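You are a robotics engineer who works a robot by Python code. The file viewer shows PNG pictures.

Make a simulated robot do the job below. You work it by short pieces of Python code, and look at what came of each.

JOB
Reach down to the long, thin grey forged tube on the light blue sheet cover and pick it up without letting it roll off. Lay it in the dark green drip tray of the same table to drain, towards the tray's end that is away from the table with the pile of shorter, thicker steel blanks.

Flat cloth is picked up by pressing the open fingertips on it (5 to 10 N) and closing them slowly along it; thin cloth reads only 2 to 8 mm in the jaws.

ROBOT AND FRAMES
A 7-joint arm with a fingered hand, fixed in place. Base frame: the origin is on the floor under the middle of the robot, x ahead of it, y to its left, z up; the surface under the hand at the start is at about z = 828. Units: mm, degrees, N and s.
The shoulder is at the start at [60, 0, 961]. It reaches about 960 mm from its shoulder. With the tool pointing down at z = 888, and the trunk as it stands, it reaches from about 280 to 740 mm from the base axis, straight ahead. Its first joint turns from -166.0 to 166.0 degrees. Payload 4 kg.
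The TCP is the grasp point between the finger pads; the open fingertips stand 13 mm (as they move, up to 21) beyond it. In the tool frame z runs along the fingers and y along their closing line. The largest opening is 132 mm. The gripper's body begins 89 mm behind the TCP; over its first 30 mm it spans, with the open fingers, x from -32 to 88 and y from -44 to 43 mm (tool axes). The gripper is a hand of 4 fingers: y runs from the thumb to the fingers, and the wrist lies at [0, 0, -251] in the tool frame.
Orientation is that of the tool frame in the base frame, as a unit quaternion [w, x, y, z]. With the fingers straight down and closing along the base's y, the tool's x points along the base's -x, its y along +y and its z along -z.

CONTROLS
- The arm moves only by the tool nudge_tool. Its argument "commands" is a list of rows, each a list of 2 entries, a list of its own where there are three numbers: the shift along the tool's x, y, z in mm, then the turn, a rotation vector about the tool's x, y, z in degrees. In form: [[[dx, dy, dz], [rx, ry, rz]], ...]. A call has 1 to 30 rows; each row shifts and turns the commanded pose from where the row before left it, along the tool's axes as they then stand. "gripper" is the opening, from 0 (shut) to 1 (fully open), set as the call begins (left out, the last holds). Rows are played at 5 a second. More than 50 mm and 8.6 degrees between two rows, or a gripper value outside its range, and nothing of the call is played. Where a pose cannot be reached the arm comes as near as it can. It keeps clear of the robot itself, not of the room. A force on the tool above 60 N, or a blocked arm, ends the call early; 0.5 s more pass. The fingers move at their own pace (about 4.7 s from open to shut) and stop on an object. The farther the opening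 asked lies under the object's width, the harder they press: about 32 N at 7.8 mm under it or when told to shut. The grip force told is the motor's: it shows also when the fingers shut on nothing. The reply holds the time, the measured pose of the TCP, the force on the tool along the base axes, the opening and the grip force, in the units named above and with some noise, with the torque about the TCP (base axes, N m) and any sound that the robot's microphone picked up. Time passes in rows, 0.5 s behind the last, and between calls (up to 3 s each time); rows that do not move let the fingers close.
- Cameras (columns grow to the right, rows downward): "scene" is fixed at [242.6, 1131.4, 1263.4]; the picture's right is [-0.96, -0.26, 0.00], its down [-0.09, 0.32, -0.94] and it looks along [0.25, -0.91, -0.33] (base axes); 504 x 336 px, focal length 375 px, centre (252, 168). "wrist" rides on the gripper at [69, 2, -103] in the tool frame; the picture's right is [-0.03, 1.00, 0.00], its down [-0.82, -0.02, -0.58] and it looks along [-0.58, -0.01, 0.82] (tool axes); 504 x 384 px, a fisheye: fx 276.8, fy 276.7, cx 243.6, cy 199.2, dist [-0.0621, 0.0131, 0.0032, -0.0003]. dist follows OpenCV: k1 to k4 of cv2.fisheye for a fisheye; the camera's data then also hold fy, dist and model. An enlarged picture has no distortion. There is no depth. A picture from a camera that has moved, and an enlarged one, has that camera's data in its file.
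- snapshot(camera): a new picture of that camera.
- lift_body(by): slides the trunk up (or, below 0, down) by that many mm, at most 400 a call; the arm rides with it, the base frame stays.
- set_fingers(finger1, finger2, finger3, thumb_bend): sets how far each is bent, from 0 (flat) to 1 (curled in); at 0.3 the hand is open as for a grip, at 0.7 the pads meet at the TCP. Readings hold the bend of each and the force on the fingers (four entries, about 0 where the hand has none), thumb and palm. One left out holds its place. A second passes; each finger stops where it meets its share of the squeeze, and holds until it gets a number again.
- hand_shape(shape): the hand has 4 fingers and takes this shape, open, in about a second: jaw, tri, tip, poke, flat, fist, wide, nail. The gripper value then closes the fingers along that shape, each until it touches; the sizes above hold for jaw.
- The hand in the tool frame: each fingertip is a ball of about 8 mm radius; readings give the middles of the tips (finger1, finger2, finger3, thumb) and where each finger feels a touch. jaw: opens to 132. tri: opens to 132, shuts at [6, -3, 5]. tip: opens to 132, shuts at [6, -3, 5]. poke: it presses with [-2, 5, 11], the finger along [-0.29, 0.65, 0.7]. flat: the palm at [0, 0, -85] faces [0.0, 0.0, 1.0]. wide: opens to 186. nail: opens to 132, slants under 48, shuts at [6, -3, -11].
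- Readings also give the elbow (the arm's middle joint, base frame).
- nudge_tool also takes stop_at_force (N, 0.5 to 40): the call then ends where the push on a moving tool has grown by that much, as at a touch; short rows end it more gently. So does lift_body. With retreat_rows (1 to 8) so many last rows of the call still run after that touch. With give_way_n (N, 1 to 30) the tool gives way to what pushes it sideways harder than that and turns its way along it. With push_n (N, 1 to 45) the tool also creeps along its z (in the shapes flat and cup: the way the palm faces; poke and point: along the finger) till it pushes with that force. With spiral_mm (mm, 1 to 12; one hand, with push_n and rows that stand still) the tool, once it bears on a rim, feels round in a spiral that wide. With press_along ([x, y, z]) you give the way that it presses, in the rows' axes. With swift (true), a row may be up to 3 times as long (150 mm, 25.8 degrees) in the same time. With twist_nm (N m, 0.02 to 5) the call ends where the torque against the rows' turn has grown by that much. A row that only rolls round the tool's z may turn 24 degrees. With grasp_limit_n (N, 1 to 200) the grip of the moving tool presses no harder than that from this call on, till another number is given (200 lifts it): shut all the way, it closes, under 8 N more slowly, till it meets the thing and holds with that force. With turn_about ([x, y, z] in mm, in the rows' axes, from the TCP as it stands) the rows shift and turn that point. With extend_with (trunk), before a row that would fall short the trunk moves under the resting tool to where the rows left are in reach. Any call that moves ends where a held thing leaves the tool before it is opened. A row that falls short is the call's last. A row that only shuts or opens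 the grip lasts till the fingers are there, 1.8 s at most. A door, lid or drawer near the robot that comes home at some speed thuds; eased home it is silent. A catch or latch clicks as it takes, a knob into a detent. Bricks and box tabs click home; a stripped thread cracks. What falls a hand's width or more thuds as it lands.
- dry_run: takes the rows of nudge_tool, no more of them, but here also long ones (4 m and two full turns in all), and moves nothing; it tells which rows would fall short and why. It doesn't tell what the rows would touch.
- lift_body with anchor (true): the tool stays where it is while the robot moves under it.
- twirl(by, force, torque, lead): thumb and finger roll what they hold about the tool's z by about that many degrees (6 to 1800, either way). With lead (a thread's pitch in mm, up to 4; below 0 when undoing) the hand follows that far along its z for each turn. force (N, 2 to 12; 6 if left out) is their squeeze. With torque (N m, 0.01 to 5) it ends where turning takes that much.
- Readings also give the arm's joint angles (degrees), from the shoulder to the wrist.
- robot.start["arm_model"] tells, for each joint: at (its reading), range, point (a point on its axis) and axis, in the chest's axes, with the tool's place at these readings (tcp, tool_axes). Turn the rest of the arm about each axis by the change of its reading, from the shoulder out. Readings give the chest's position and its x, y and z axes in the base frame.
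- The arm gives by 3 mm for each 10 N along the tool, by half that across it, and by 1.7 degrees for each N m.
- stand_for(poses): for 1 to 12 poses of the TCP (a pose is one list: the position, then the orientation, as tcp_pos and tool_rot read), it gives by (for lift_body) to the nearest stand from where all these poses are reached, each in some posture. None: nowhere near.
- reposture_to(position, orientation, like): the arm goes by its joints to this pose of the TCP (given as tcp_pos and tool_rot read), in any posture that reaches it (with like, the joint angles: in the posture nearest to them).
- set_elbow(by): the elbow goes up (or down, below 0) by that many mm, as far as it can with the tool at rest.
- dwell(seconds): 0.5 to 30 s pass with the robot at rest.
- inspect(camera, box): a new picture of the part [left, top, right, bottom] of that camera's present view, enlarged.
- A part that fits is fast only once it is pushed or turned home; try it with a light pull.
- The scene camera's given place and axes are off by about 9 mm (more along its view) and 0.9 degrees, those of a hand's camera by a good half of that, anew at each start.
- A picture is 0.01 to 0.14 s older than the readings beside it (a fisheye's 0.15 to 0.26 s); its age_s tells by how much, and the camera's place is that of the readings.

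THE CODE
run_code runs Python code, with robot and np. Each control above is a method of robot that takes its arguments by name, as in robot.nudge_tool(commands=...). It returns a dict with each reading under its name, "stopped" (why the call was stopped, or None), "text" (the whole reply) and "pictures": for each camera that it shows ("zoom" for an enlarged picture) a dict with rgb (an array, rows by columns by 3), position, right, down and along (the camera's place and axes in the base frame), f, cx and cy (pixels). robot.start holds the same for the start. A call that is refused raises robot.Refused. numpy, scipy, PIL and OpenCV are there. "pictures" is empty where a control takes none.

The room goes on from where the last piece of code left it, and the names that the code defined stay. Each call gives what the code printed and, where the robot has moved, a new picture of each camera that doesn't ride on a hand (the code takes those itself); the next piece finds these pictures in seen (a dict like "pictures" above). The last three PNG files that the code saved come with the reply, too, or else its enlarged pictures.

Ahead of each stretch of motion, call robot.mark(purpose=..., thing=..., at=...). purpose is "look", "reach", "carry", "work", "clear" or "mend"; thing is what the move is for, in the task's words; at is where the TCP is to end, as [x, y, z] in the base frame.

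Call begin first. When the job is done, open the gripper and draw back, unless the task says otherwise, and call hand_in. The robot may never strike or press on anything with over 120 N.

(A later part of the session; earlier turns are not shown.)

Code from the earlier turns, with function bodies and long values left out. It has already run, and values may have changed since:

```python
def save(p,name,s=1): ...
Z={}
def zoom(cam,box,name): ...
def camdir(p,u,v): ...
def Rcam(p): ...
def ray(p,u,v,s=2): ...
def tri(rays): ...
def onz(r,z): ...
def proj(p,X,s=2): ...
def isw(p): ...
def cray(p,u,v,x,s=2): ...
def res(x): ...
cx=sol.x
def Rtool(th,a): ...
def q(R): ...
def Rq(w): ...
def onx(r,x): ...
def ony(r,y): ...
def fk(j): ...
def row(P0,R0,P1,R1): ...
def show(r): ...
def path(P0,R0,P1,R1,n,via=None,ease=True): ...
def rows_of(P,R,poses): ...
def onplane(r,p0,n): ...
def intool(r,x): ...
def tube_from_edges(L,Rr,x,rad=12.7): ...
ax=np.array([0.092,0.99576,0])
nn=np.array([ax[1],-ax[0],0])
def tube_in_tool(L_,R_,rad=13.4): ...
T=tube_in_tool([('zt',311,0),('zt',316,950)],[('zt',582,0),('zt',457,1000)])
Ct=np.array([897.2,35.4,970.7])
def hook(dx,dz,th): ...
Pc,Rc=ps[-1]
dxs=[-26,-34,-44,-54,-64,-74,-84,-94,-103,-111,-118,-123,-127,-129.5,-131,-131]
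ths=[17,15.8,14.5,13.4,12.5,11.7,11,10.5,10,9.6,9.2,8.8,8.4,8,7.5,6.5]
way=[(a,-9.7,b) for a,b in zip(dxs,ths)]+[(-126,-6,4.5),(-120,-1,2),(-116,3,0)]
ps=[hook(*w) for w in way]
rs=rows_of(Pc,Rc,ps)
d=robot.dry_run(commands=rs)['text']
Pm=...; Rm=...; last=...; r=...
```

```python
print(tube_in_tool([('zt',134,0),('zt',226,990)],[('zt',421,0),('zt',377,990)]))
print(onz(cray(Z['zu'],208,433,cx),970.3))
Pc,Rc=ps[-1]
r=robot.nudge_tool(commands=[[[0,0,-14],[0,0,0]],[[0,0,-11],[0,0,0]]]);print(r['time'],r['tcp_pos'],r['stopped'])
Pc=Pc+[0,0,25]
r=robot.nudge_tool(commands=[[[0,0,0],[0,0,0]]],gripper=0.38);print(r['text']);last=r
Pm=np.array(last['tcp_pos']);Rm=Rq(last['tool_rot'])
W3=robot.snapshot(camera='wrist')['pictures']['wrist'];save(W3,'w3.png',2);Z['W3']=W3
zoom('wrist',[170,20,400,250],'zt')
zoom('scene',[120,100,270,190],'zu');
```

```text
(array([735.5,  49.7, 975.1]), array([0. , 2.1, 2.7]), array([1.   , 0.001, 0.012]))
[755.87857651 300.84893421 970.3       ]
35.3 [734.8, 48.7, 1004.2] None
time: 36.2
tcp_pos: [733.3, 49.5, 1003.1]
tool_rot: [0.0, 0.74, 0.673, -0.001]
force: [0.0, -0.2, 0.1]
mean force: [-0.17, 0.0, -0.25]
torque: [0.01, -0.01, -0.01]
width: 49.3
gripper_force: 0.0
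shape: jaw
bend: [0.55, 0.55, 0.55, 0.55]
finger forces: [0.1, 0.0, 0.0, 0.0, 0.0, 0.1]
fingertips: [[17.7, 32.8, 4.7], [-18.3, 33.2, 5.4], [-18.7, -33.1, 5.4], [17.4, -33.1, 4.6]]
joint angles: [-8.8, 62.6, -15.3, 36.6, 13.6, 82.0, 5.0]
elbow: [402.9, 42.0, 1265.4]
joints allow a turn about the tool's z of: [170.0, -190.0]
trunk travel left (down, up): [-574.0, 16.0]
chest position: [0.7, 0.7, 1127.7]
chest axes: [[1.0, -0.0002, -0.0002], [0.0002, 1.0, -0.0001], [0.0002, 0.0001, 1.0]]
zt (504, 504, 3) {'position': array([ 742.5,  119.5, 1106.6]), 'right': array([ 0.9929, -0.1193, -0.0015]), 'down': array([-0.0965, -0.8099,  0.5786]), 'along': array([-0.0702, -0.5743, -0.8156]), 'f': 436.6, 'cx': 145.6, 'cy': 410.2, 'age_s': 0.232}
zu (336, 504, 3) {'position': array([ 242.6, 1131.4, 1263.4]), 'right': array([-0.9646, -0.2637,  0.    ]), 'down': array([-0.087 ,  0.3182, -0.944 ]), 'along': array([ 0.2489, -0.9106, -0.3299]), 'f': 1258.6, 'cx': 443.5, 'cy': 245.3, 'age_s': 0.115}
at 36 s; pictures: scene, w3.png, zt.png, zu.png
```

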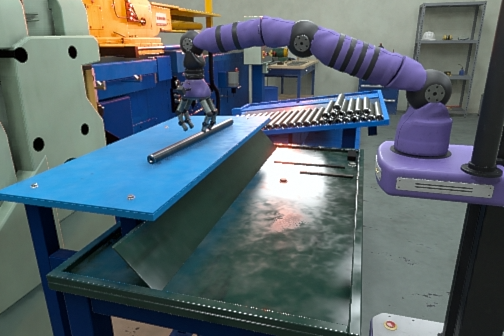

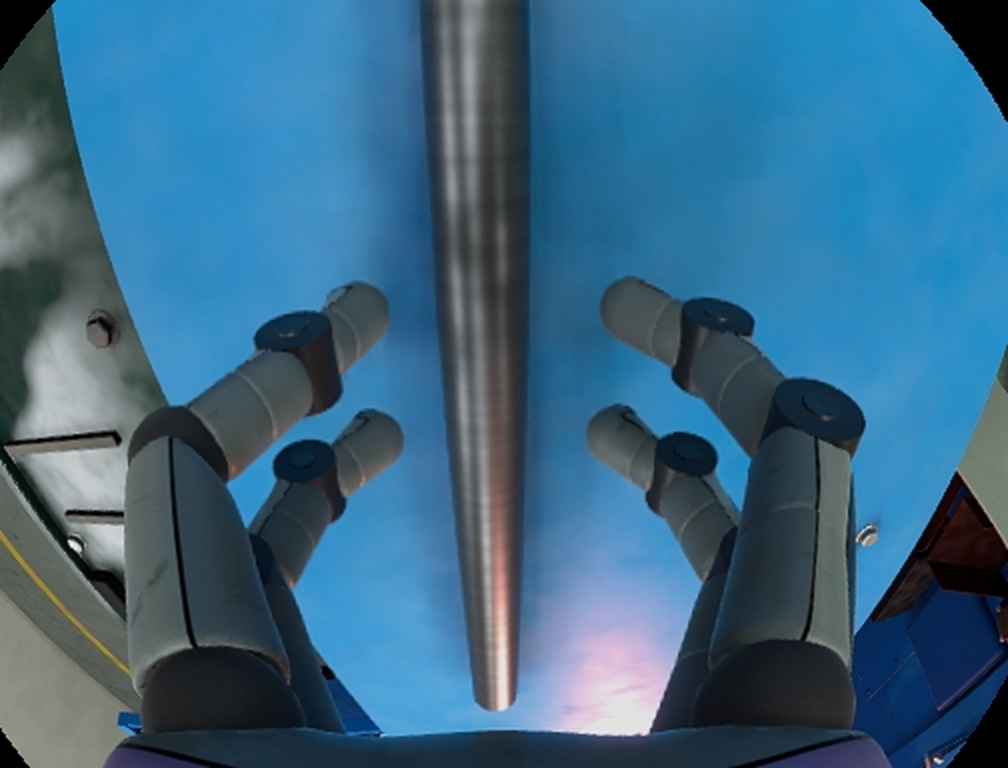

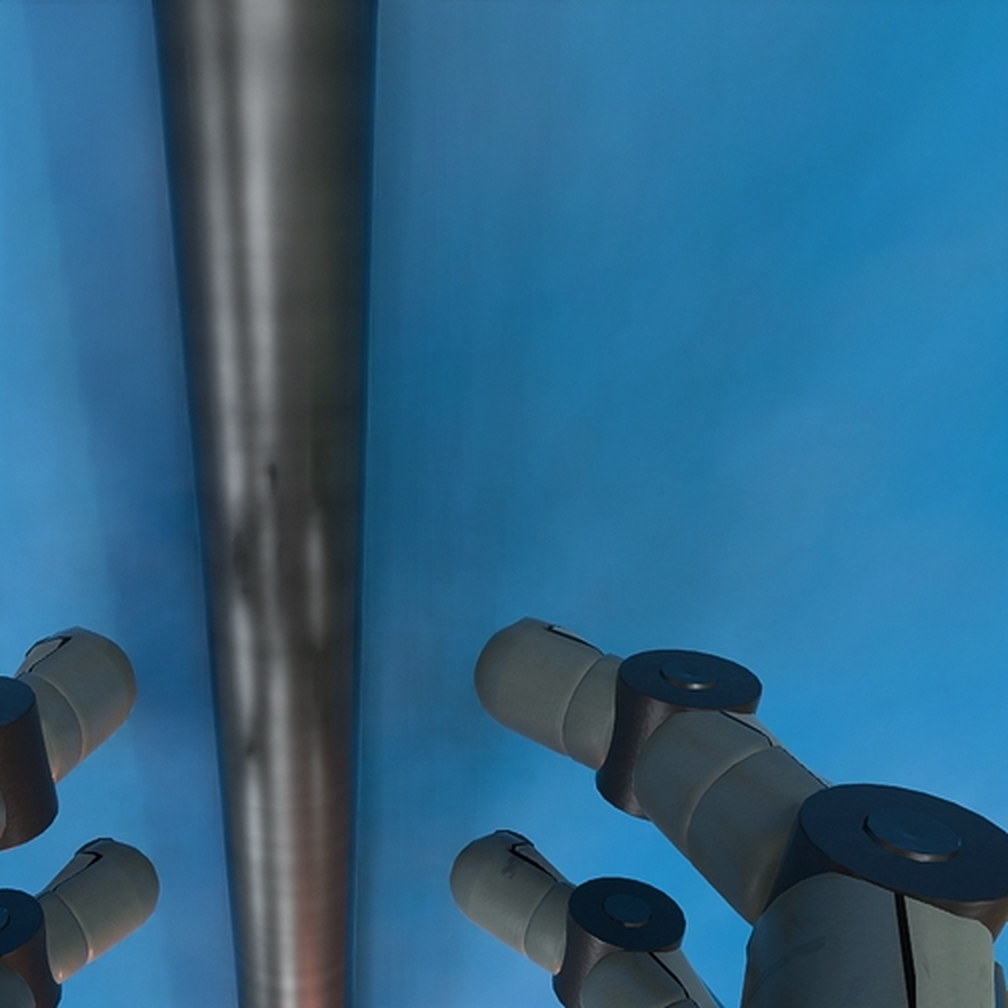

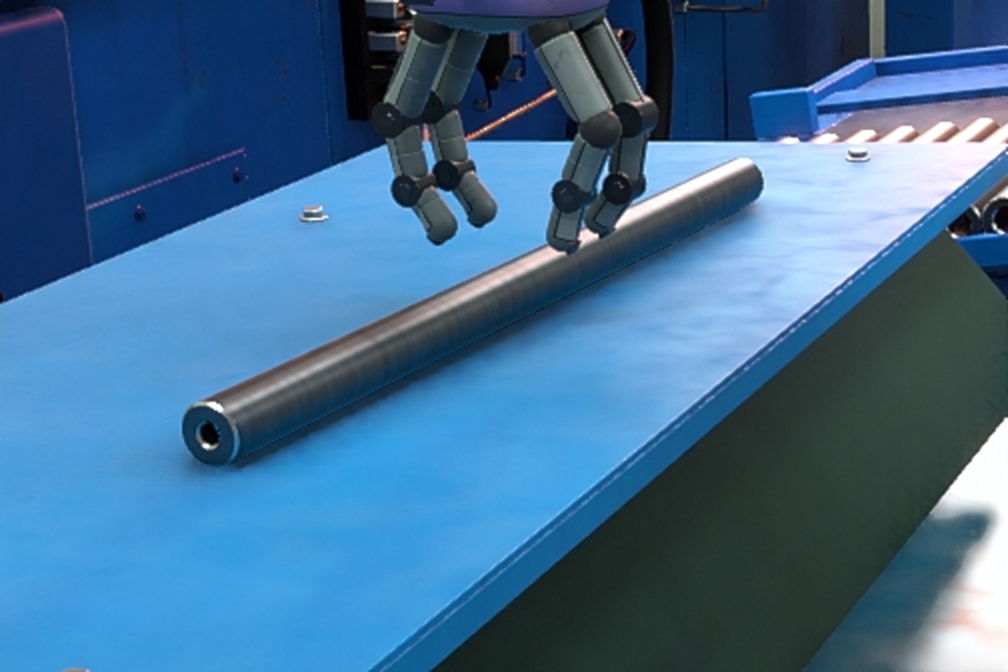

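```python
T=tube_in_tool([('zt',153,0),('zt',238,990)],[('zt',378,0),('zt',355,990)]);print(T)
print(onz(cray(W3,495,698,cx),970.5))
robot.mark(purpose='reach',thing='long thin grey forged tube',at=[735,50,969])
dy=float(T[1][1])-0.5
r=robot.nudge_tool(commands=[[[0,dy,9],[0,0,0]],[[0,0,12],[0,0,0]],[[0,0,8],[0,0,0]],[[0,0,3.5],[0,0,0]],[[0,0,1.8],[0,0,0]]],gripper=0.29);print(r['text'])
if abs(r['force'][2])<8 and r['stopped'] is None:
    r=robot.nudge_tool(commands=[[[0,0,0],[0,0,0]]]*3,gripper=0.0);print(r['text'])
last=r
zoom('wrist',[130,20,360,250],'zt')
zoom('scene',[170,105,233,147],'zs');
```

```text
(array([732.8,  49.5, 968.7]), array([-0. , -0.5, 34.4]), array([ 1.   , -0.002,  0.002]))
[ 708.31898713 -203.2150722   970.5       ]
time: 37.5
tcp_pos: [731.8, 49.4, 969.8]
tool_rot: [-0.001, 0.739, 0.673, -0.001]
force: [-0.2, 0.5, 1.0]
torque: [0.01, -0.02, 0.02]
width: 37.6
gripper_force: 0.2
shape: jaw
bend: [0.59, 0.59, 0.58, 0.59]
finger forces: [0.9, 0.1, 0.0, 0.1, 0.0, 0.0]
fingertips: [[18.2, 25.7, 5.3], [-17.8, 26.7, 4.7], [-18.2, -27.5, 5.4], [17.6, -27.1, 5.0]]
touch: [[18.9, 26.6, 15.0], -, -, -]
joint angles: [-9.2, 63.3, -14.9, 41.3, 13.6, 76.8, 4.5]
elbow: [405.7, 44.1, 1259.7]
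joints allow a turn about the tool's z of: [180.0, -190.0]
trunk travel left (down, up): [-574.0, 16.0]
chest position: [0.6, 0.6, 1127.7]
chest axes: [[1.0, -0.0002, -0.0002], [0.0002, 1.0, 0.0], [0.0002, 0.0, 1.0]]
time: 39.6
tcp_pos: [732.9, 49.5, 967.8]
tool_rot: [-0.002, 0.739, 0.673, -0.002]
force: [-1.3, -0.1, 0.5]
mean force: [-0.55, -0.2, 0.45]
torque: [0.05, 0.0, 0.0]
width: 21.5
gripper_force: 32.1
shape: jaw
bend: [0.64, 0.64, 0.65, 0.64]
finger forces: [34.6, 29.8, 30.1, 0.1, 32.9, 0.0]
fingertips: [[17.2, 17.6, 3.4], [-18.3, 17.7, 3.9], [-18.8, -16.5, 3.6], [18.0, -16.8, 5.4]]
touch: [[18.2, 13.6, 5.1], [-18.2, 13.5, 4.1], [-18.0, -12.7, 4.0], [17.9, -12.2, 5.1]]
joint angles: [-9.1, 63.4, -14.9, 41.3, 13.7, 76.8, 4.5]
elbow: [403.0, 44.7, 1261.0]
joints allow a turn about the tool's z of: [180.0, -190.0]
trunk travel left (down, up): [-574.0, 16.0]
chest position: [0.8, 0.6, 1127.7]
chest axes: [[1.0, -0.0002, -0.0004], [0.0002, 1.0, 0.0], [0.0004, 0.0, 1.0]]
zt (504, 504, 3) {'position': array([ 742.2,  119. , 1071.9]), 'right': array([ 0.9929, -0.119 , -0.0053]), 'down': array([-0.0942, -0.8111,  0.5773]), 'along': array([-0.073 , -0.5727, -0.8164]), 'f': 456.8, 'cx': 248.1, 'cy': 402.8, 'age_s': 0.251}
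zs (336, 504, 3) {'position': array([ 242.6, 1131.4, 1263.4]), 'right': array([-0.9646, -0.2637,  0.    ]), 'down': array([-0.087 ,  0.3182, -0.944 ]), 'along': array([ 0.2489, -0.9106, -0.3299]), 'f': 2996.6, 'cx': 656.0, 'cy': 504.0, 'age_s': 0.1}
at 40 s; pictures: scene, zt.png, zs.png
```

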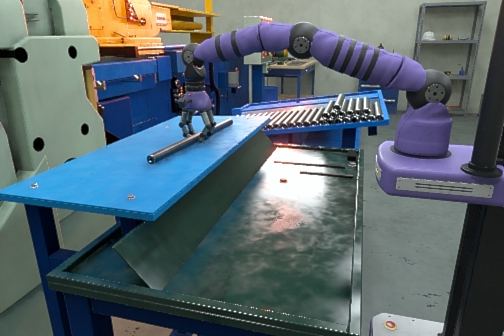

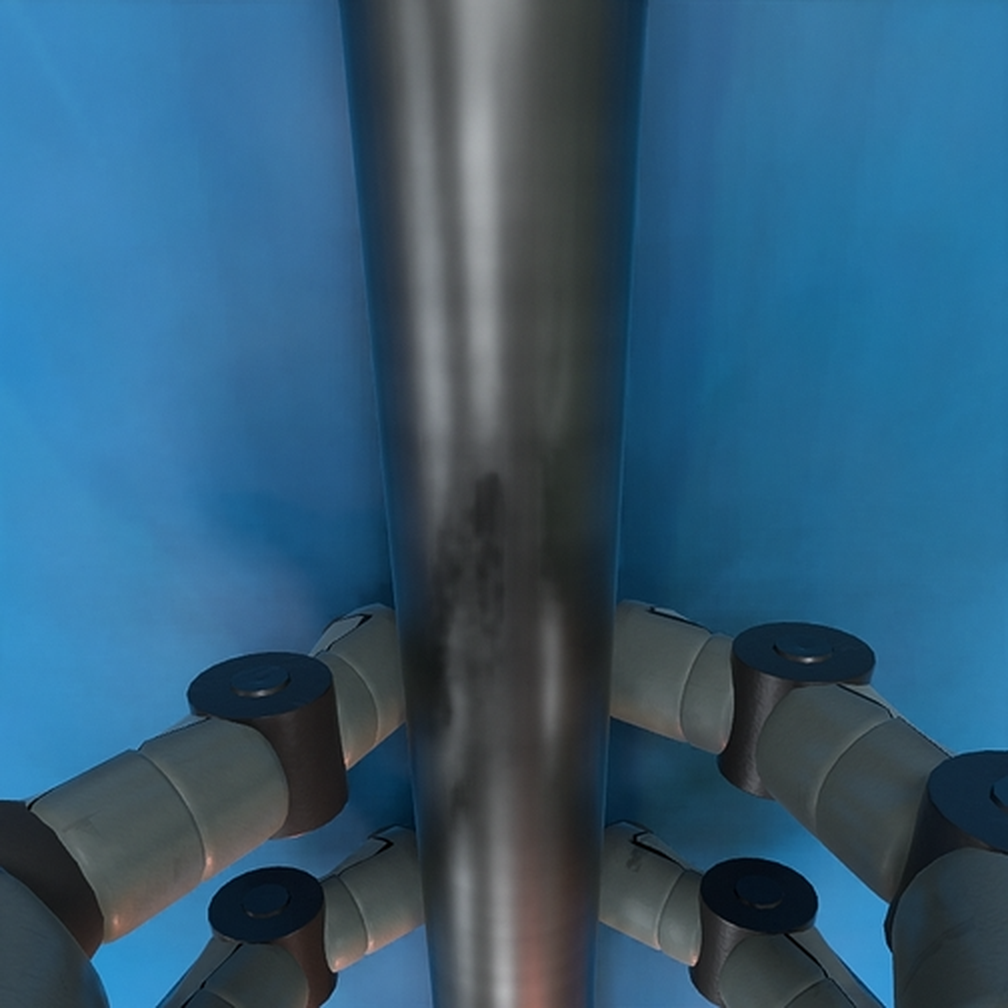

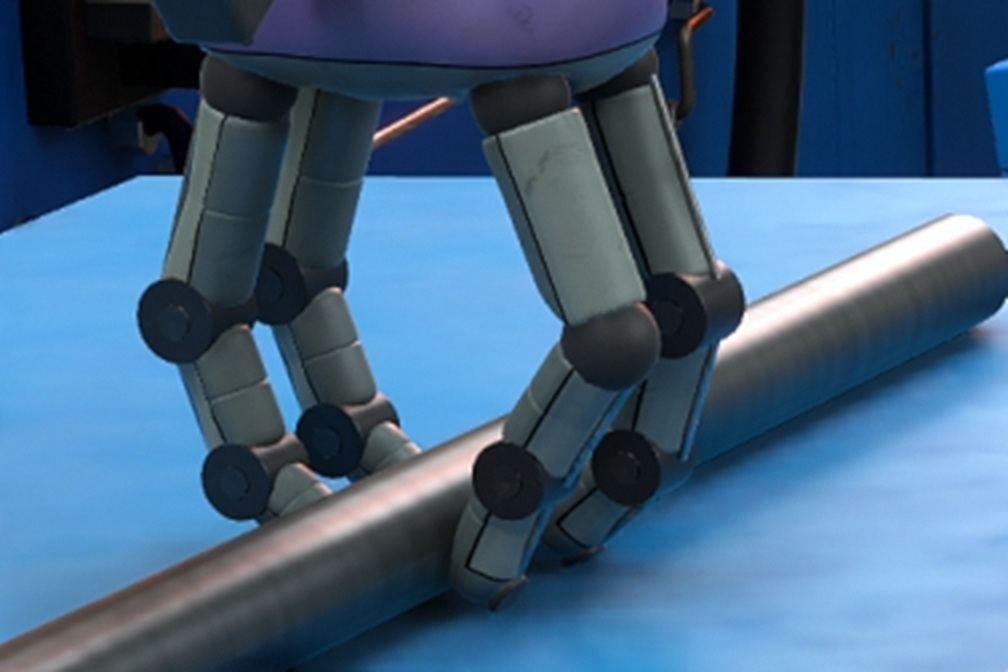

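```python
robot.mark(purpose='carry',thing='long thin grey forged tube',at=[400,345,843])
Pc=Pc+Rc@[0,dy,34.3];print(Pc)
ps=[(Pc+np.array([0,0,h])-nn*b,Rc) for h,b in((4,0),(11,0),(21,1),(32,3),(41,6),(46,9))]
r=robot.nudge_tool(commands=rows_of(Pc,Rc,ps));print(r['text']);last=r;Pc,Rc=ps[-1];print(Pc)
zoom('wrist',[130,20,360,250],'zt')
zoom('scene',[120,100,270,190],'zu');
zoom('scene',[150,190,370,336],'zv');
```

```text
[733.89540726  50.48799563 968.9       ]
time: 42.2
tcp_pos: [723.5, 51.8, 1016.1]
tool_rot: [-0.001, 0.74, 0.673, -0.003]
force: [-0.7, 0.5, -19.1]
torque: [-0.11, 0.02, 0.01]
width: 20.9
gripper_force: 31.8
shape: jaw
bend: [0.64, 0.64, 0.65, 0.64]
finger forces: [29.0, 27.2, 27.3, 0.1, 29.3, 0.1]
fingertips: [[18.5, 18.3, 5.0], [-18.3, 17.7, 3.9], [-18.8, -16.5, 3.6], [18.0, -16.8, 5.4]]
touch: [[18.1, 13.2, 3.1], [-18.3, 13.8, 2.8], [-17.9, -12.0, 2.2], [17.9, -12.0, 3.8]]
joint angles: [-9.7, 58.8, -15.1, 42.1, 12.9, 80.4, 4.9]
elbow: [392.5, 47.4, 1289.4]
joints allow a turn about the tool's z of: [180.0, -190.0]
trunk travel left (down, up): [-574.0, 16.0]
chest position: [1.3, 0.7, 1128.5]
chest axes: [[1.0, -0.0002, -0.0015], [0.0002, 1.0, -0.0003], [0.0015, 0.0003, 1.0]]
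[ 724.93356726   51.31599563 1014.9       ]
zt (504, 504, 3) {'position': array([ 733.8,  120.4, 1119.2]), 'right': array([ 0.9926, -0.1212, -0.0067]), 'down': array([-0.0949, -0.8088,  0.5803]), 'along': array([-0.0757, -0.5754, -0.8144]), 'f': 456.8, 'cx': 248.1, 'cy': 402.8, 'age_s': 0.256}
zu (336, 504, 3) {'position': array([ 242.6, 1131.4, 1263.4]), 'right': array([-0.9646, -0.2637,  0.    ]), 'down': array([-0.087 ,  0.3182, -0.944 ]), 'along': array([ 0.2489, -0.9106, -0.3299]), 'f': 1258.6, 'cx': 443.5, 'cy': 245.3, 'age_s': 0.105}
zv (336, 504, 3) {'position': array([ 242.6, 1131.4, 1263.4]), 'right': array([-0.9646, -0.2637,  0.    ]), 'down': array([-0.087 ,  0.3182, -0.944 ]), 'along': array([ 0.2489, -0.9106, -0.3299]), 'f': 858.1, 'cx': 233.7, 'cy': -48.9, 'age_s': 0.105}
at 42 s; pictures: scene, zt.png, zu.png, zv.png
```

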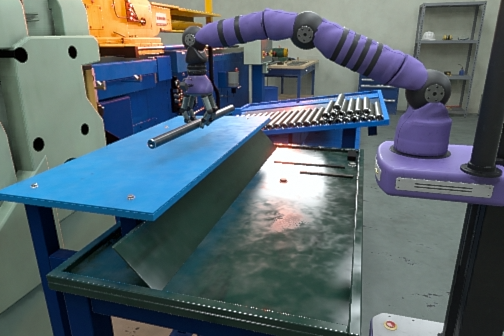

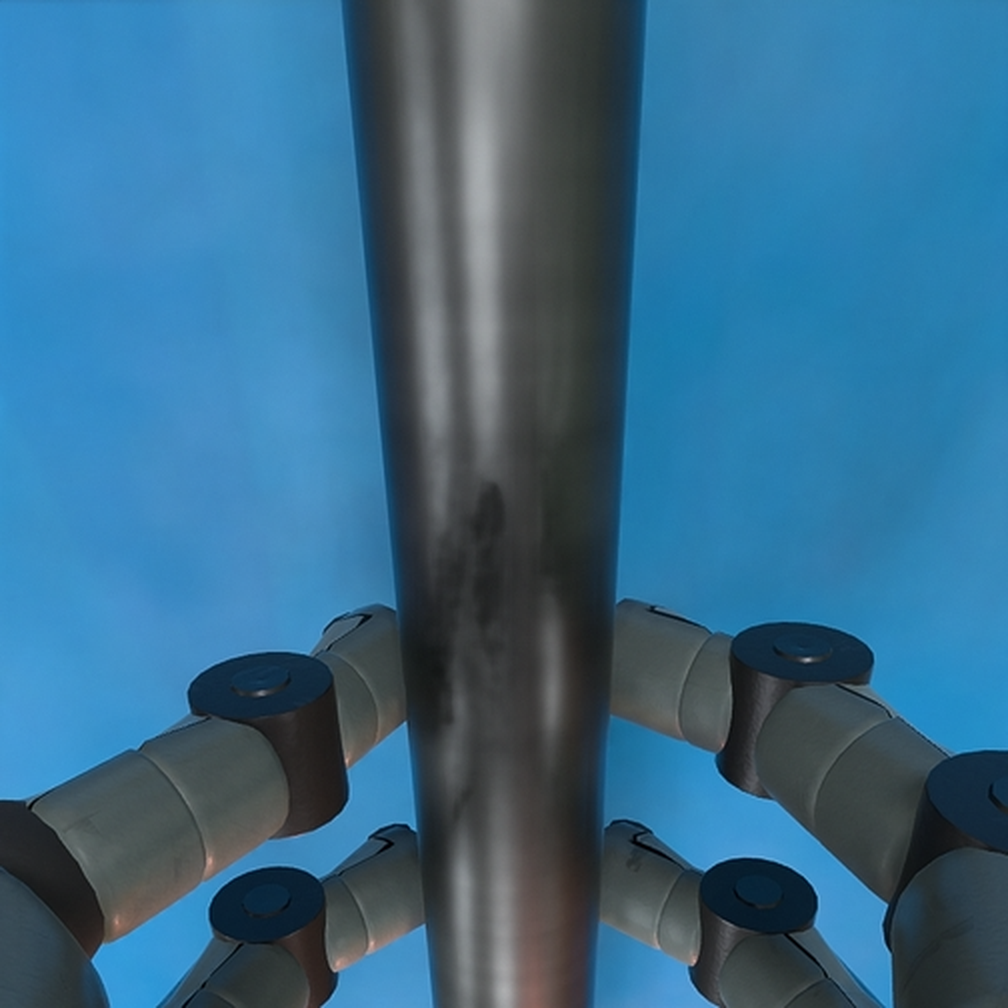

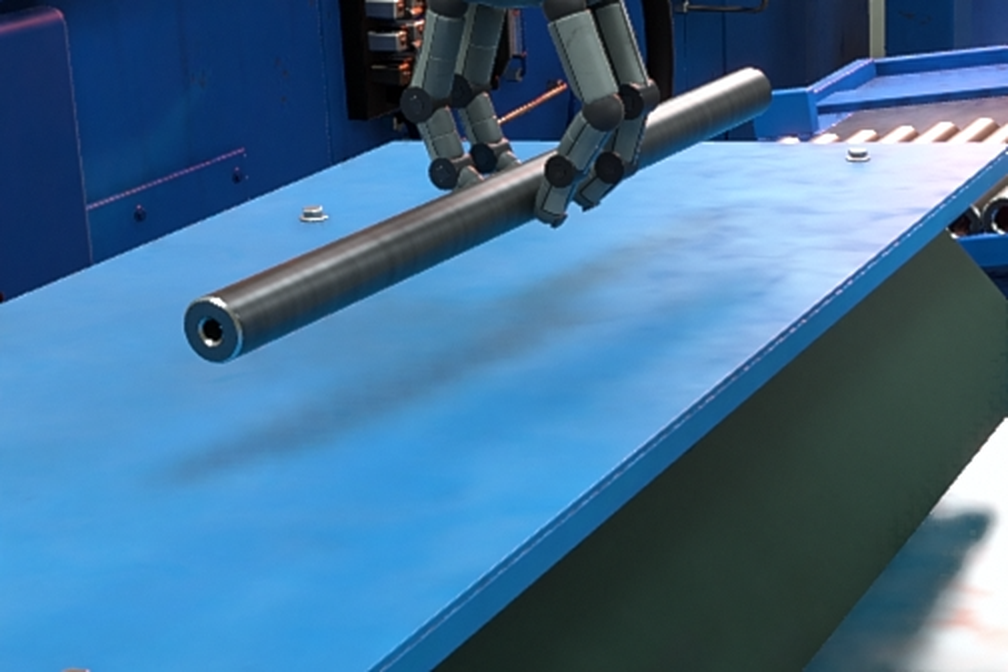

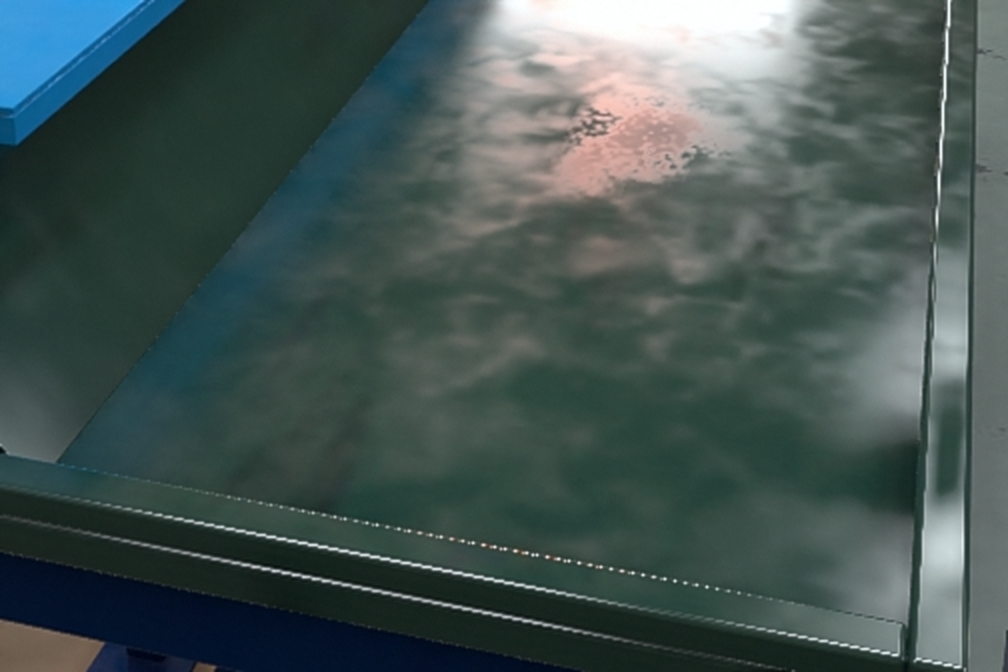

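```python
for uv in((60,462),(500,545),(903,622)): print([onz(cray(Z['zv'],*uv,cx),z).round() for z in(842,848)])
Rp=Rtool(0,[0,1,0]);Pp=np.array([400.,348,860])
ps=path(Pc,Rc,Pp,Rp,22,via=[[560,160,1045],[400,348,1010]])
rs=rows_of(Pc,Rc,ps);print(max(np.linalg.norm(a) for a,b in rs))
d=robot.dry_run(commands=rs)['text'];print(d)
if d.startswith('every'):
    r=robot.nudge_tool(commands=rs);print(r['text']);last=r;Pc,Rc=ps[-1]
    W3=robot.snapshot(camera='wrist')['pictures']['wrist'];save(W3,'w3.png',2);Z['W3']=W3
    zoom('scene',[150,170,390,330],'zv');
```

```text
[array([553., 631., 842.]), array([548., 639., 848.])]
[array([374., 632., 842.]), array([373., 639., 848.])]
[array([231., 633., 842.]), array([232., 640., 848.])]
33.84879302557773
every row is in reach
fingertips at the last pose, as now bent (base frame): [[417.0, 366.0, 856.0], [417.0, 330.0, 857.0], [382.0, 330.0, 857.0], [382.0, 366.0, 856.0]]
time: 47.7
tcp_pos: [399.1, 346.0, 860.7]
tool_rot: [0.001, 0.709, 0.705, -0.002]
force: [0.0, -0.3, -19.5]
torque: [-0.13, 0.01, -0.03]
width: 20.8
gripper_force: 32.6
shape: jaw
bend: [0.64, 0.64, 0.65, 0.64]
finger forces: [29.5, 27.8, 27.8, 0.0, 29.8, 0.0]
fingertips: [[18.5, 18.3, 5.0], [-18.3, 17.7, 3.9], [-18.8, -15.1, 3.6], [18.0, -16.8, 5.4]]
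touch: [[17.2, 15.0, 3.8], [-18.0, 13.8, 3.7], [-18.6, -11.8, 3.6], [17.4, -12.1, 2.7]]
joint angles: [-53.0, 43.2, -9.7, 105.5, 12.2, 32.5, 35.8]
elbow: [232.8, 220.4, 1372.3]
joints allow a turn about the tool's z of: [180.0, -270.0]
trunk travel left (down, up): [-574.0, 16.0]
chest position: [0.8, 1.2, 1128.2]
chest axes: [[1.0, -0.0002, -0.0011], [0.0002, 1.0, -0.0008], [0.0011, 0.0008, 1.0]]
zv (336, 504, 3) {'position': array([ 242.6, 1131.4, 1263.4]), 'right': array([-0.9646, -0.2637,  0.    ]), 'down': array([-0.087 ,  0.3182, -0.944 ]), 'along': array([ 0.2489, -0.9106, -0.3299]), 'f': 786.6, 'cx': 214.2, 'cy': -4.2, 'age_s': 0.114}
at 48 s; pictures: scene, w3.png, zv.png
```

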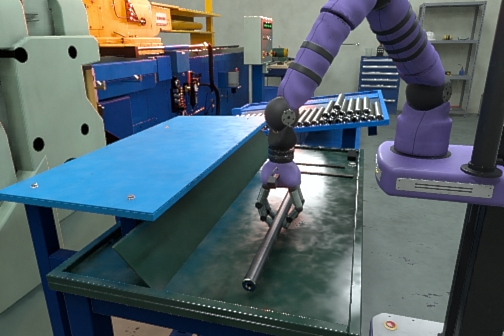

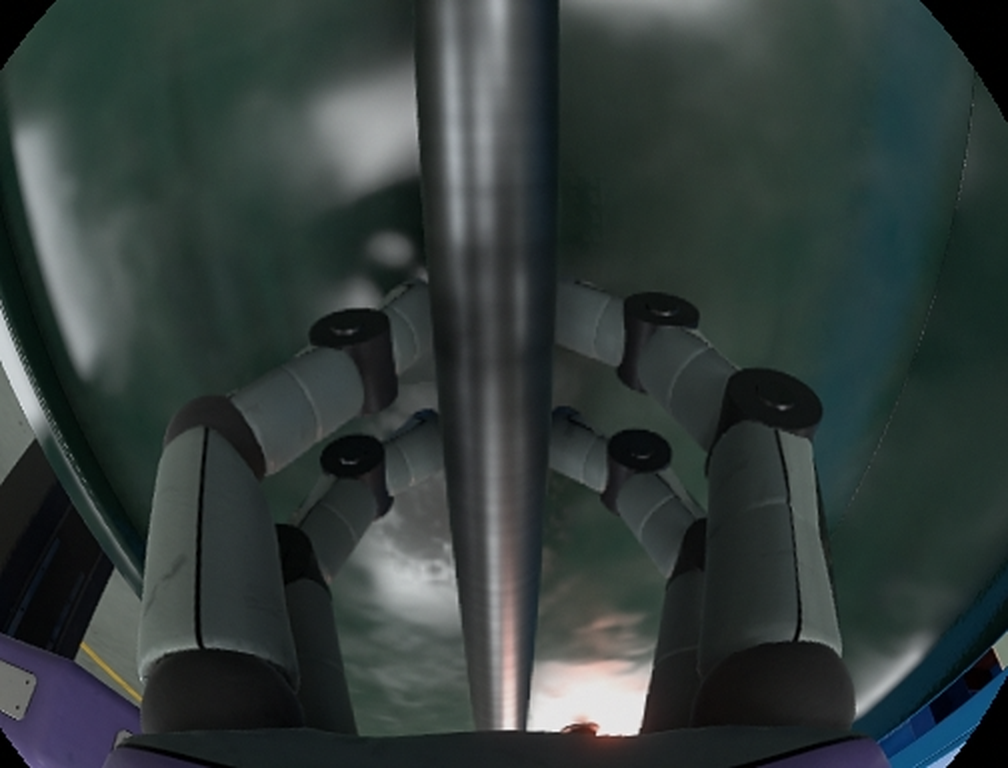

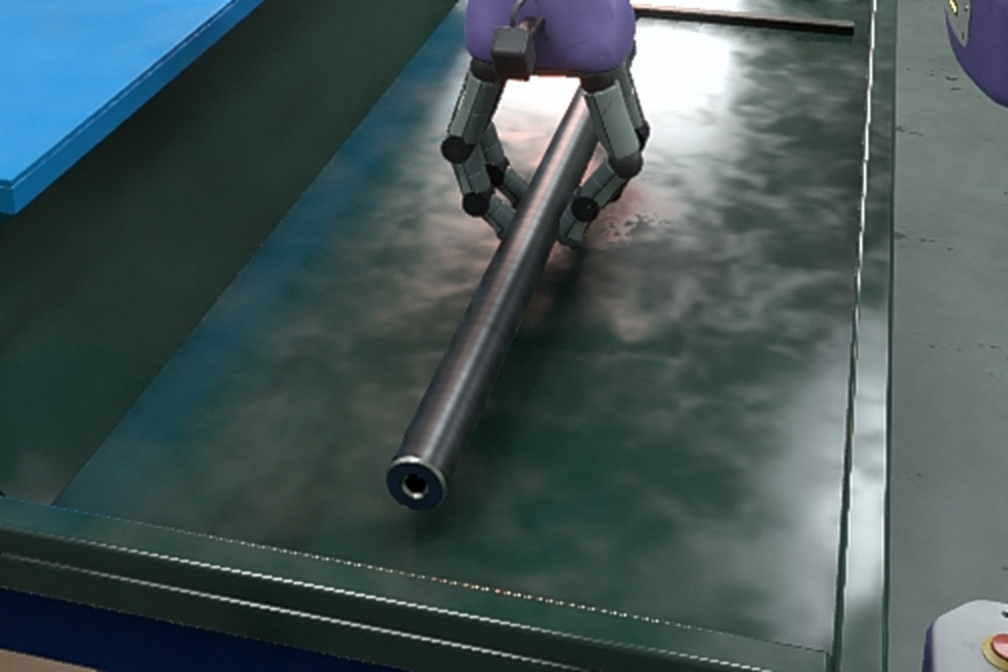

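```python
print(onz(cray(Z['zv'],416,484,cx),860))
r=robot.nudge_tool(commands=[[[0,0,d],[0,0,0]] for d in (5,5,4,3,2,1.5,1.5,1.5,1.5,1.5,1.5,1.5)],stop_at_force=14);print(r['text']);last=r
zoom('scene',[150,170,390,330],'zv');
```

```text
[400.97249667 600.40547671 860.        ]
time: 50.2
tcp_pos: [398.4, 346.6, 843.5]
tool_rot: [-0.001, 0.707, 0.707, 0.001]
force: [-0.1, -0.4, -15.9]
torque: [0.03, 0.0, 0.02]
width: 20.8
gripper_force: 32.6
shape: jaw
bend: [0.64, 0.64, 0.65, 0.64]
finger forces: [32.8, 28.0, 28.4, 0.0, 29.9, 0.0]
fingertips: [[18.5, 18.3, 5.0], [-18.3, 17.7, 3.9], [-18.8, -15.1, 3.6], [18.0, -16.8, 5.4]]
touch: [[18.4, 14.2, 3.9], [-17.9, 13.9, 3.0], [-18.1, -12.1, 2.9], [18.4, -12.5, 3.4]]
joint angles: [-52.2, 45.4, -8.7, 105.4, 12.7, 29.9, 35.0]
elbow: [241.5, 223.4, 1359.2]
joints allow a turn about the tool's z of: [180.0, -270.0]
trunk travel left (down, up): [-574.0, 16.0]
chest position: [0.4, -0.0, 1127.2]
chest axes: [[1.0, -0.0002, -0.0008], [0.0002, 1.0, -0.0006], [0.0008, 0.0006, 1.0]]
stopped in row 10: the force on the tool changed by as much as was asked; the commanded pose now lies on the row's line, as far along as the tool got
zv (336, 504, 3) {'position': array([ 242.6, 1131.4, 1263.4]), 'right': array([-0.9646, -0.2637,  0.    ]), 'down': array([-0.087 ,  0.3182, -0.944 ]), 'along': array([ 0.2489, -0.9106, -0.3299]), 'f': 786.6, 'cx': 214.2, 'cy': -4.2, 'age_s': 0.093}
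at 50 s; pictures: scene, zv.png
```

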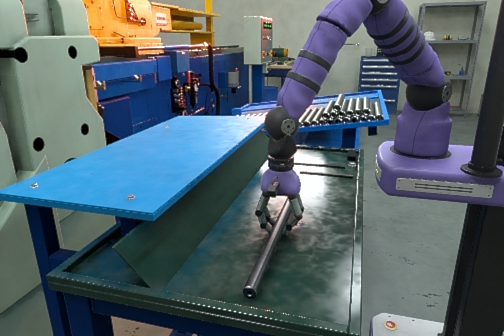

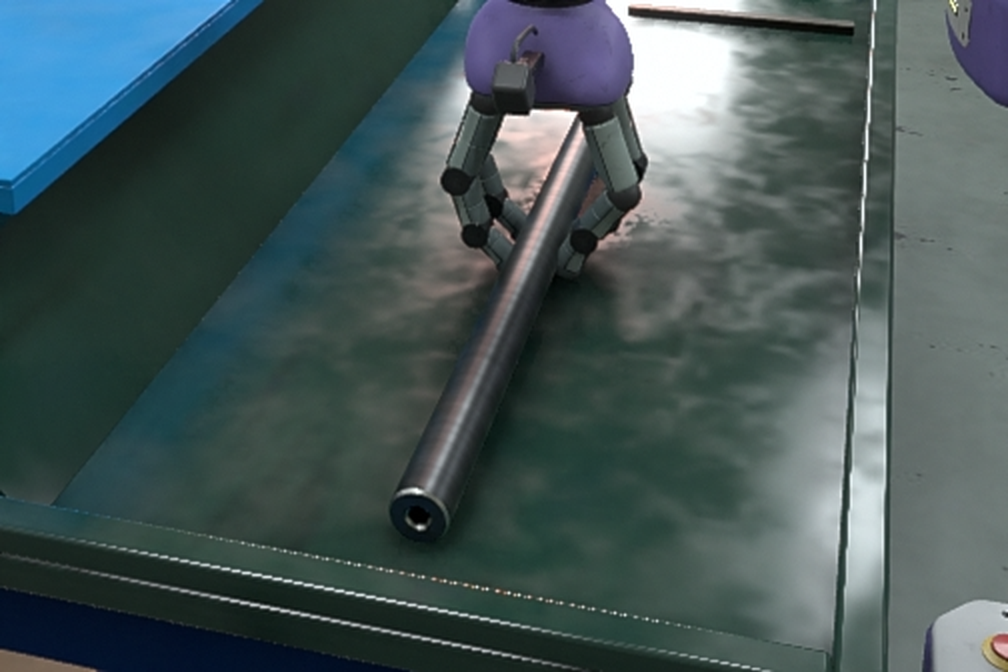

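```python
robot.mark(purpose='clear',thing='long thin grey forged tube',at=[399,347,1000])
r=robot.nudge_tool(commands=[[[0,0,1.5],[0,0,0]]]+[[[0,0,0],[0,0,0]]]*3,gripper=0.33);print(r['text']);last=r
zoom('scene',[150,170,390,330],'zv');zoom('wrist',[130,20,360,250],'zt');
```

```text
time: 51.5
tcp_pos: [399.6, 348.1, 842.7]
tool_rot: [0.0, 0.707, 0.707, 0.003]
force: [1.3, -0.2, 2.2]
mean force: [-0.15, -1.16, 2.65]
torque: [-0.03, 0.01, 0.06]
width: 51.6
gripper_force: 0.1
shape: jaw
bend: [0.55, 0.55, 0.55, 0.55]
finger forces: [0.5, 0.5, 1.4, 0.0, 0.0, 0.0]
fingertips: [[18.3, 33.2, 5.2], [-17.6, 34.4, 3.8], [-17.8, -32.0, 4.3], [18.2, -32.9, 5.6]]
touch: [[16.1, 32.8, 14.7], [-21.1, 33.6, 14.8], [-19.6, -32.0, 14.0], -]
joint angles: [-52.3, 45.6, -8.7, 105.1, 12.6, 29.9, 35.1]
elbow: [241.1, 227.8, 1360.4]
joints allow a turn about the tool's z of: [180.0, -270.0]
trunk travel left (down, up): [-574.0, 16.0]
chest position: [-0.3, -0.2, 1128.1]
chest axes: [[1.0, -0.0002, -0.0001], [0.0002, 1.0, -0.0001], [0.0001, 0.0001, 1.0]]
zv (336, 504, 3) {'position': array([ 242.6, 1131.4, 1263.4]), 'right': array([-0.9646, -0.2637,  0.    ]), 'down': array([-0.087 ,  0.3182, -0.944 ]), 'along': array([ 0.2489, -0.9106, -0.3299]), 'f': 786.6, 'cx': 214.2, 'cy': -4.2, 'age_s': 0.117}
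zt (504, 504, 3) {'position': array([400.9, 416.4, 947.1]), 'right': array([ 0.9997, -0.0237,  0.0025]), 'down': array([-0.0209, -0.8192,  0.5731]), 'along': array([-0.0115, -0.573 , -0.8195]), 'f': 456.8, 'cx': 248.1, 'cy': 402.8, 'age_s': 0.234}
at 52 s; pictures: scene, zv.png, zt.png
```

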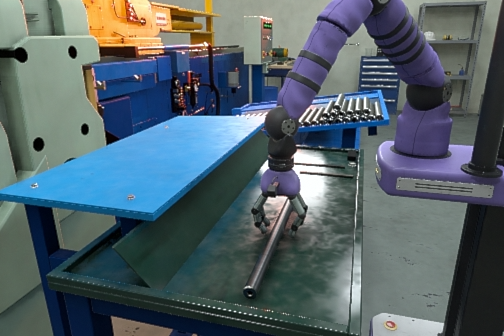

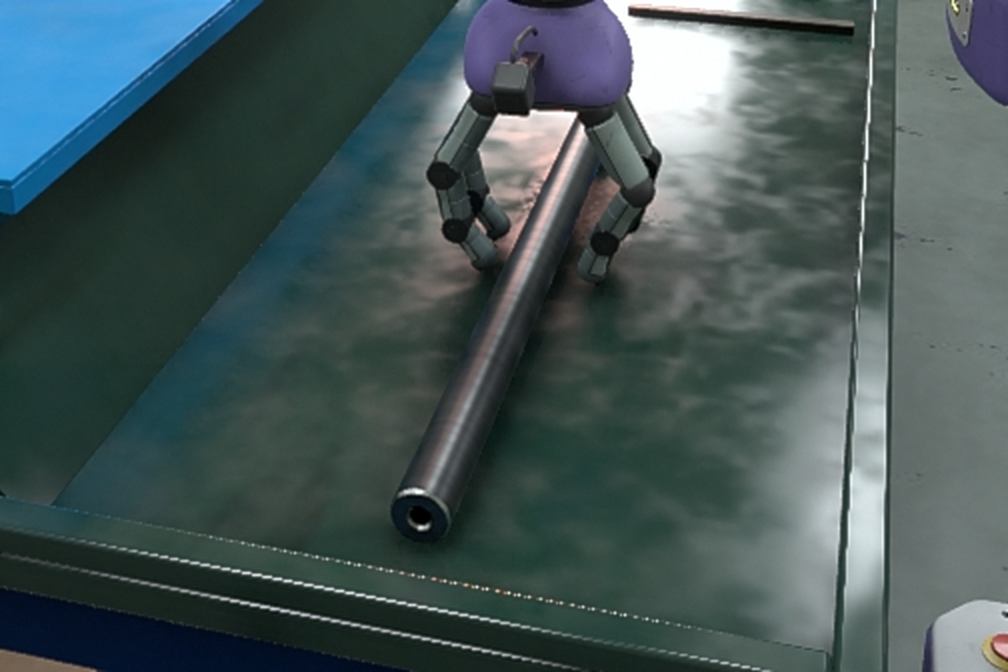

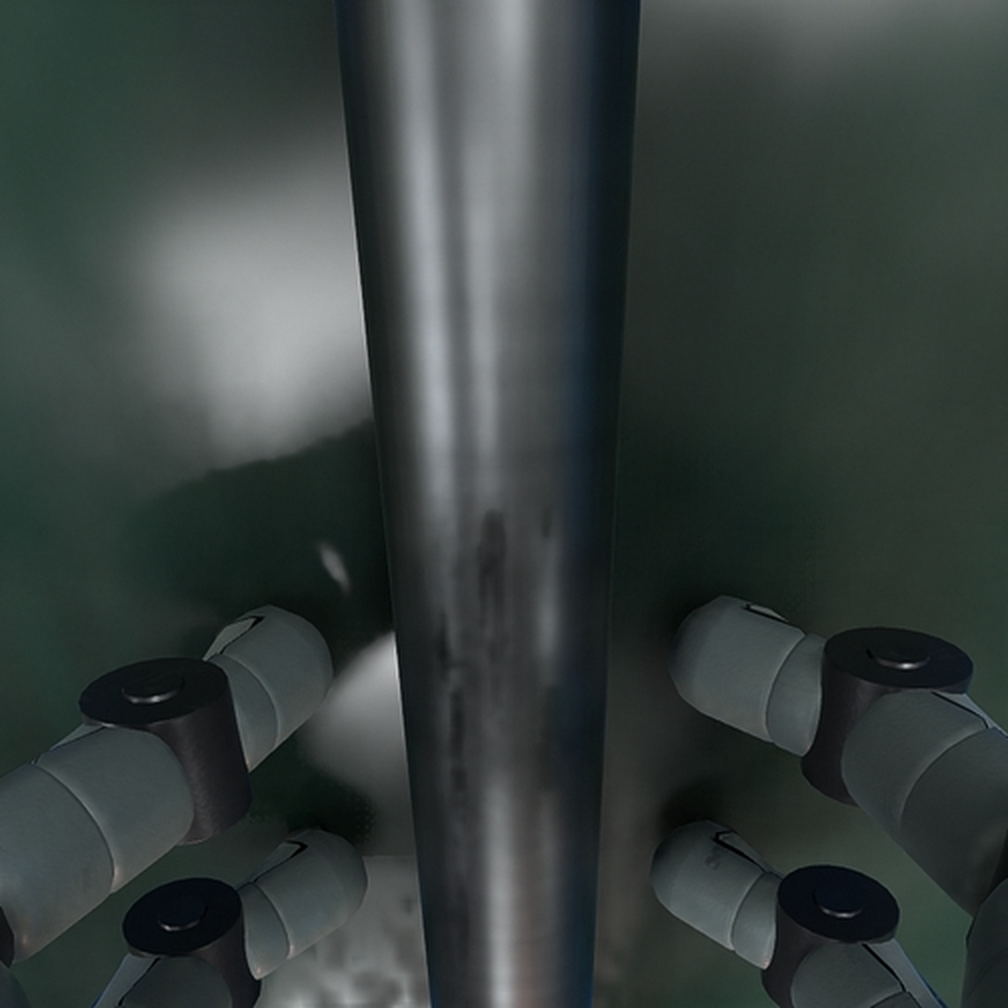

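```python
r=robot.nudge_tool(commands=[[[0,0,-d],[0,0,0]] for d in (8,18,28,34,34,26,12)],gripper=0.7);print(r['text']);last=r
zoom('scene',[150,170,390,330],'zv');zoom('scene',[260,130,380,210],'ze2')
W3=robot.snapshot(camera='wrist')['pictures']['wrist'];save(W3,'w3.png',2)
```

```text
time: 54.2
tcp_pos: [399.9, 348.9, 999.9]
tool_rot: [-0.002, 0.706, 0.708, 0.002]
force: [-0.3, -0.2, 0.2]
torque: [0.02, -0.02, 0.02]
width: 91.2
gripper_force: 0.1
shape: jaw
bend: [0.42, 0.42, 0.42, 0.43]
finger forces: [0.1, 0.1, 0.1, 0.0, 0.1, 0.0]
fingertips: [[18.0, 53.9, 6.4], [-18.7, 53.4, 6.2], [-18.0, -54.1, 4.6], [17.7, -53.7, 5.0]]
joint angles: [-55.0, 28.9, -12.4, 101.9, 7.9, 49.9, 39.0]
elbow: [188.8, 167.4, 1432.8]
joints allow a turn about the tool's z of: [180.0, -270.0]
trunk travel left (down, up): [-574.0, 16.0]
chest position: [-0.3, -0.2, 1128.1]
chest axes: [[1.0, -0.0002, -0.0001], [0.0002, 1.0, -0.0001], [0.0001, 0.0001, 1.0]]
zv (336, 504, 3) {'position': array([ 242.6, 1131.4, 1263.4]), 'right': array([-0.9646, -0.2637,  0.    ]), 'down': array([-0.087 ,  0.3182, -0.944 ]), 'along': array([ 0.2489, -0.9106, -0.3299]), 'f': 786.6, 'cx': 214.2, 'cy': -4.2, 'age_s': 0.122}
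ze2 (336, 504, 3) {'position': array([ 242.6, 1131.4, 1263.4]), 'right': array([-0.9646, -0.2637,  0.    ]), 'down': array([-0.087 ,  0.3182, -0.944 ]), 'along': array([ 0.2489, -0.9106, -0.3299]), 'f': 1573.2, 'cx': -33.6, 'cy': 159.6, 'age_s': 0.122}
at 54 s; pictures: scene, zv.png, ze2.png, w3.png
```

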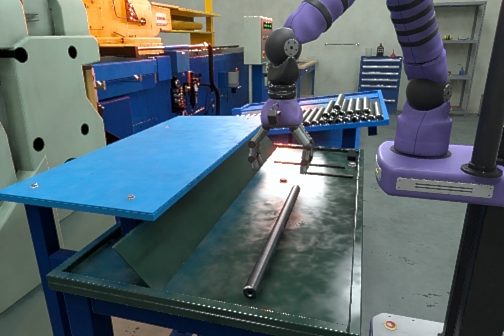

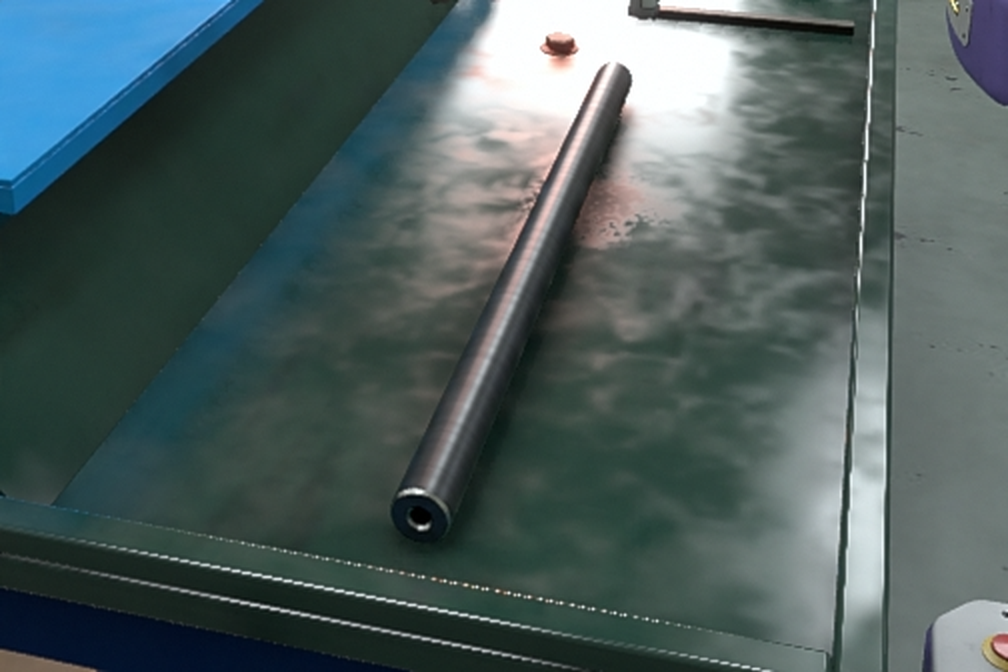

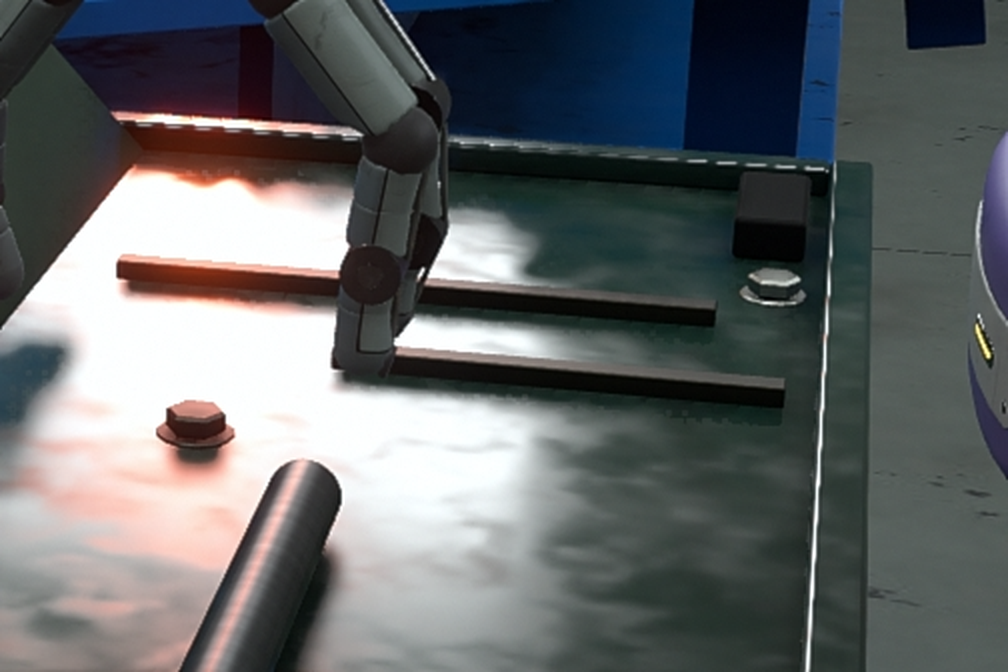

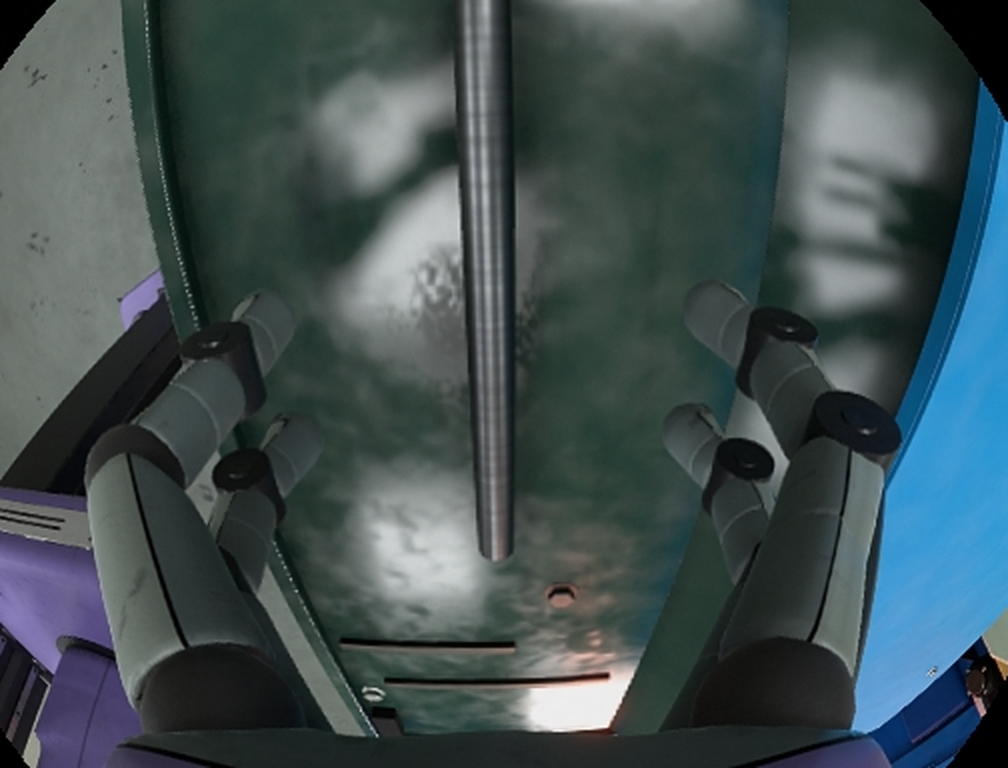

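Request:
hand_in()

```text
Handed in.
```

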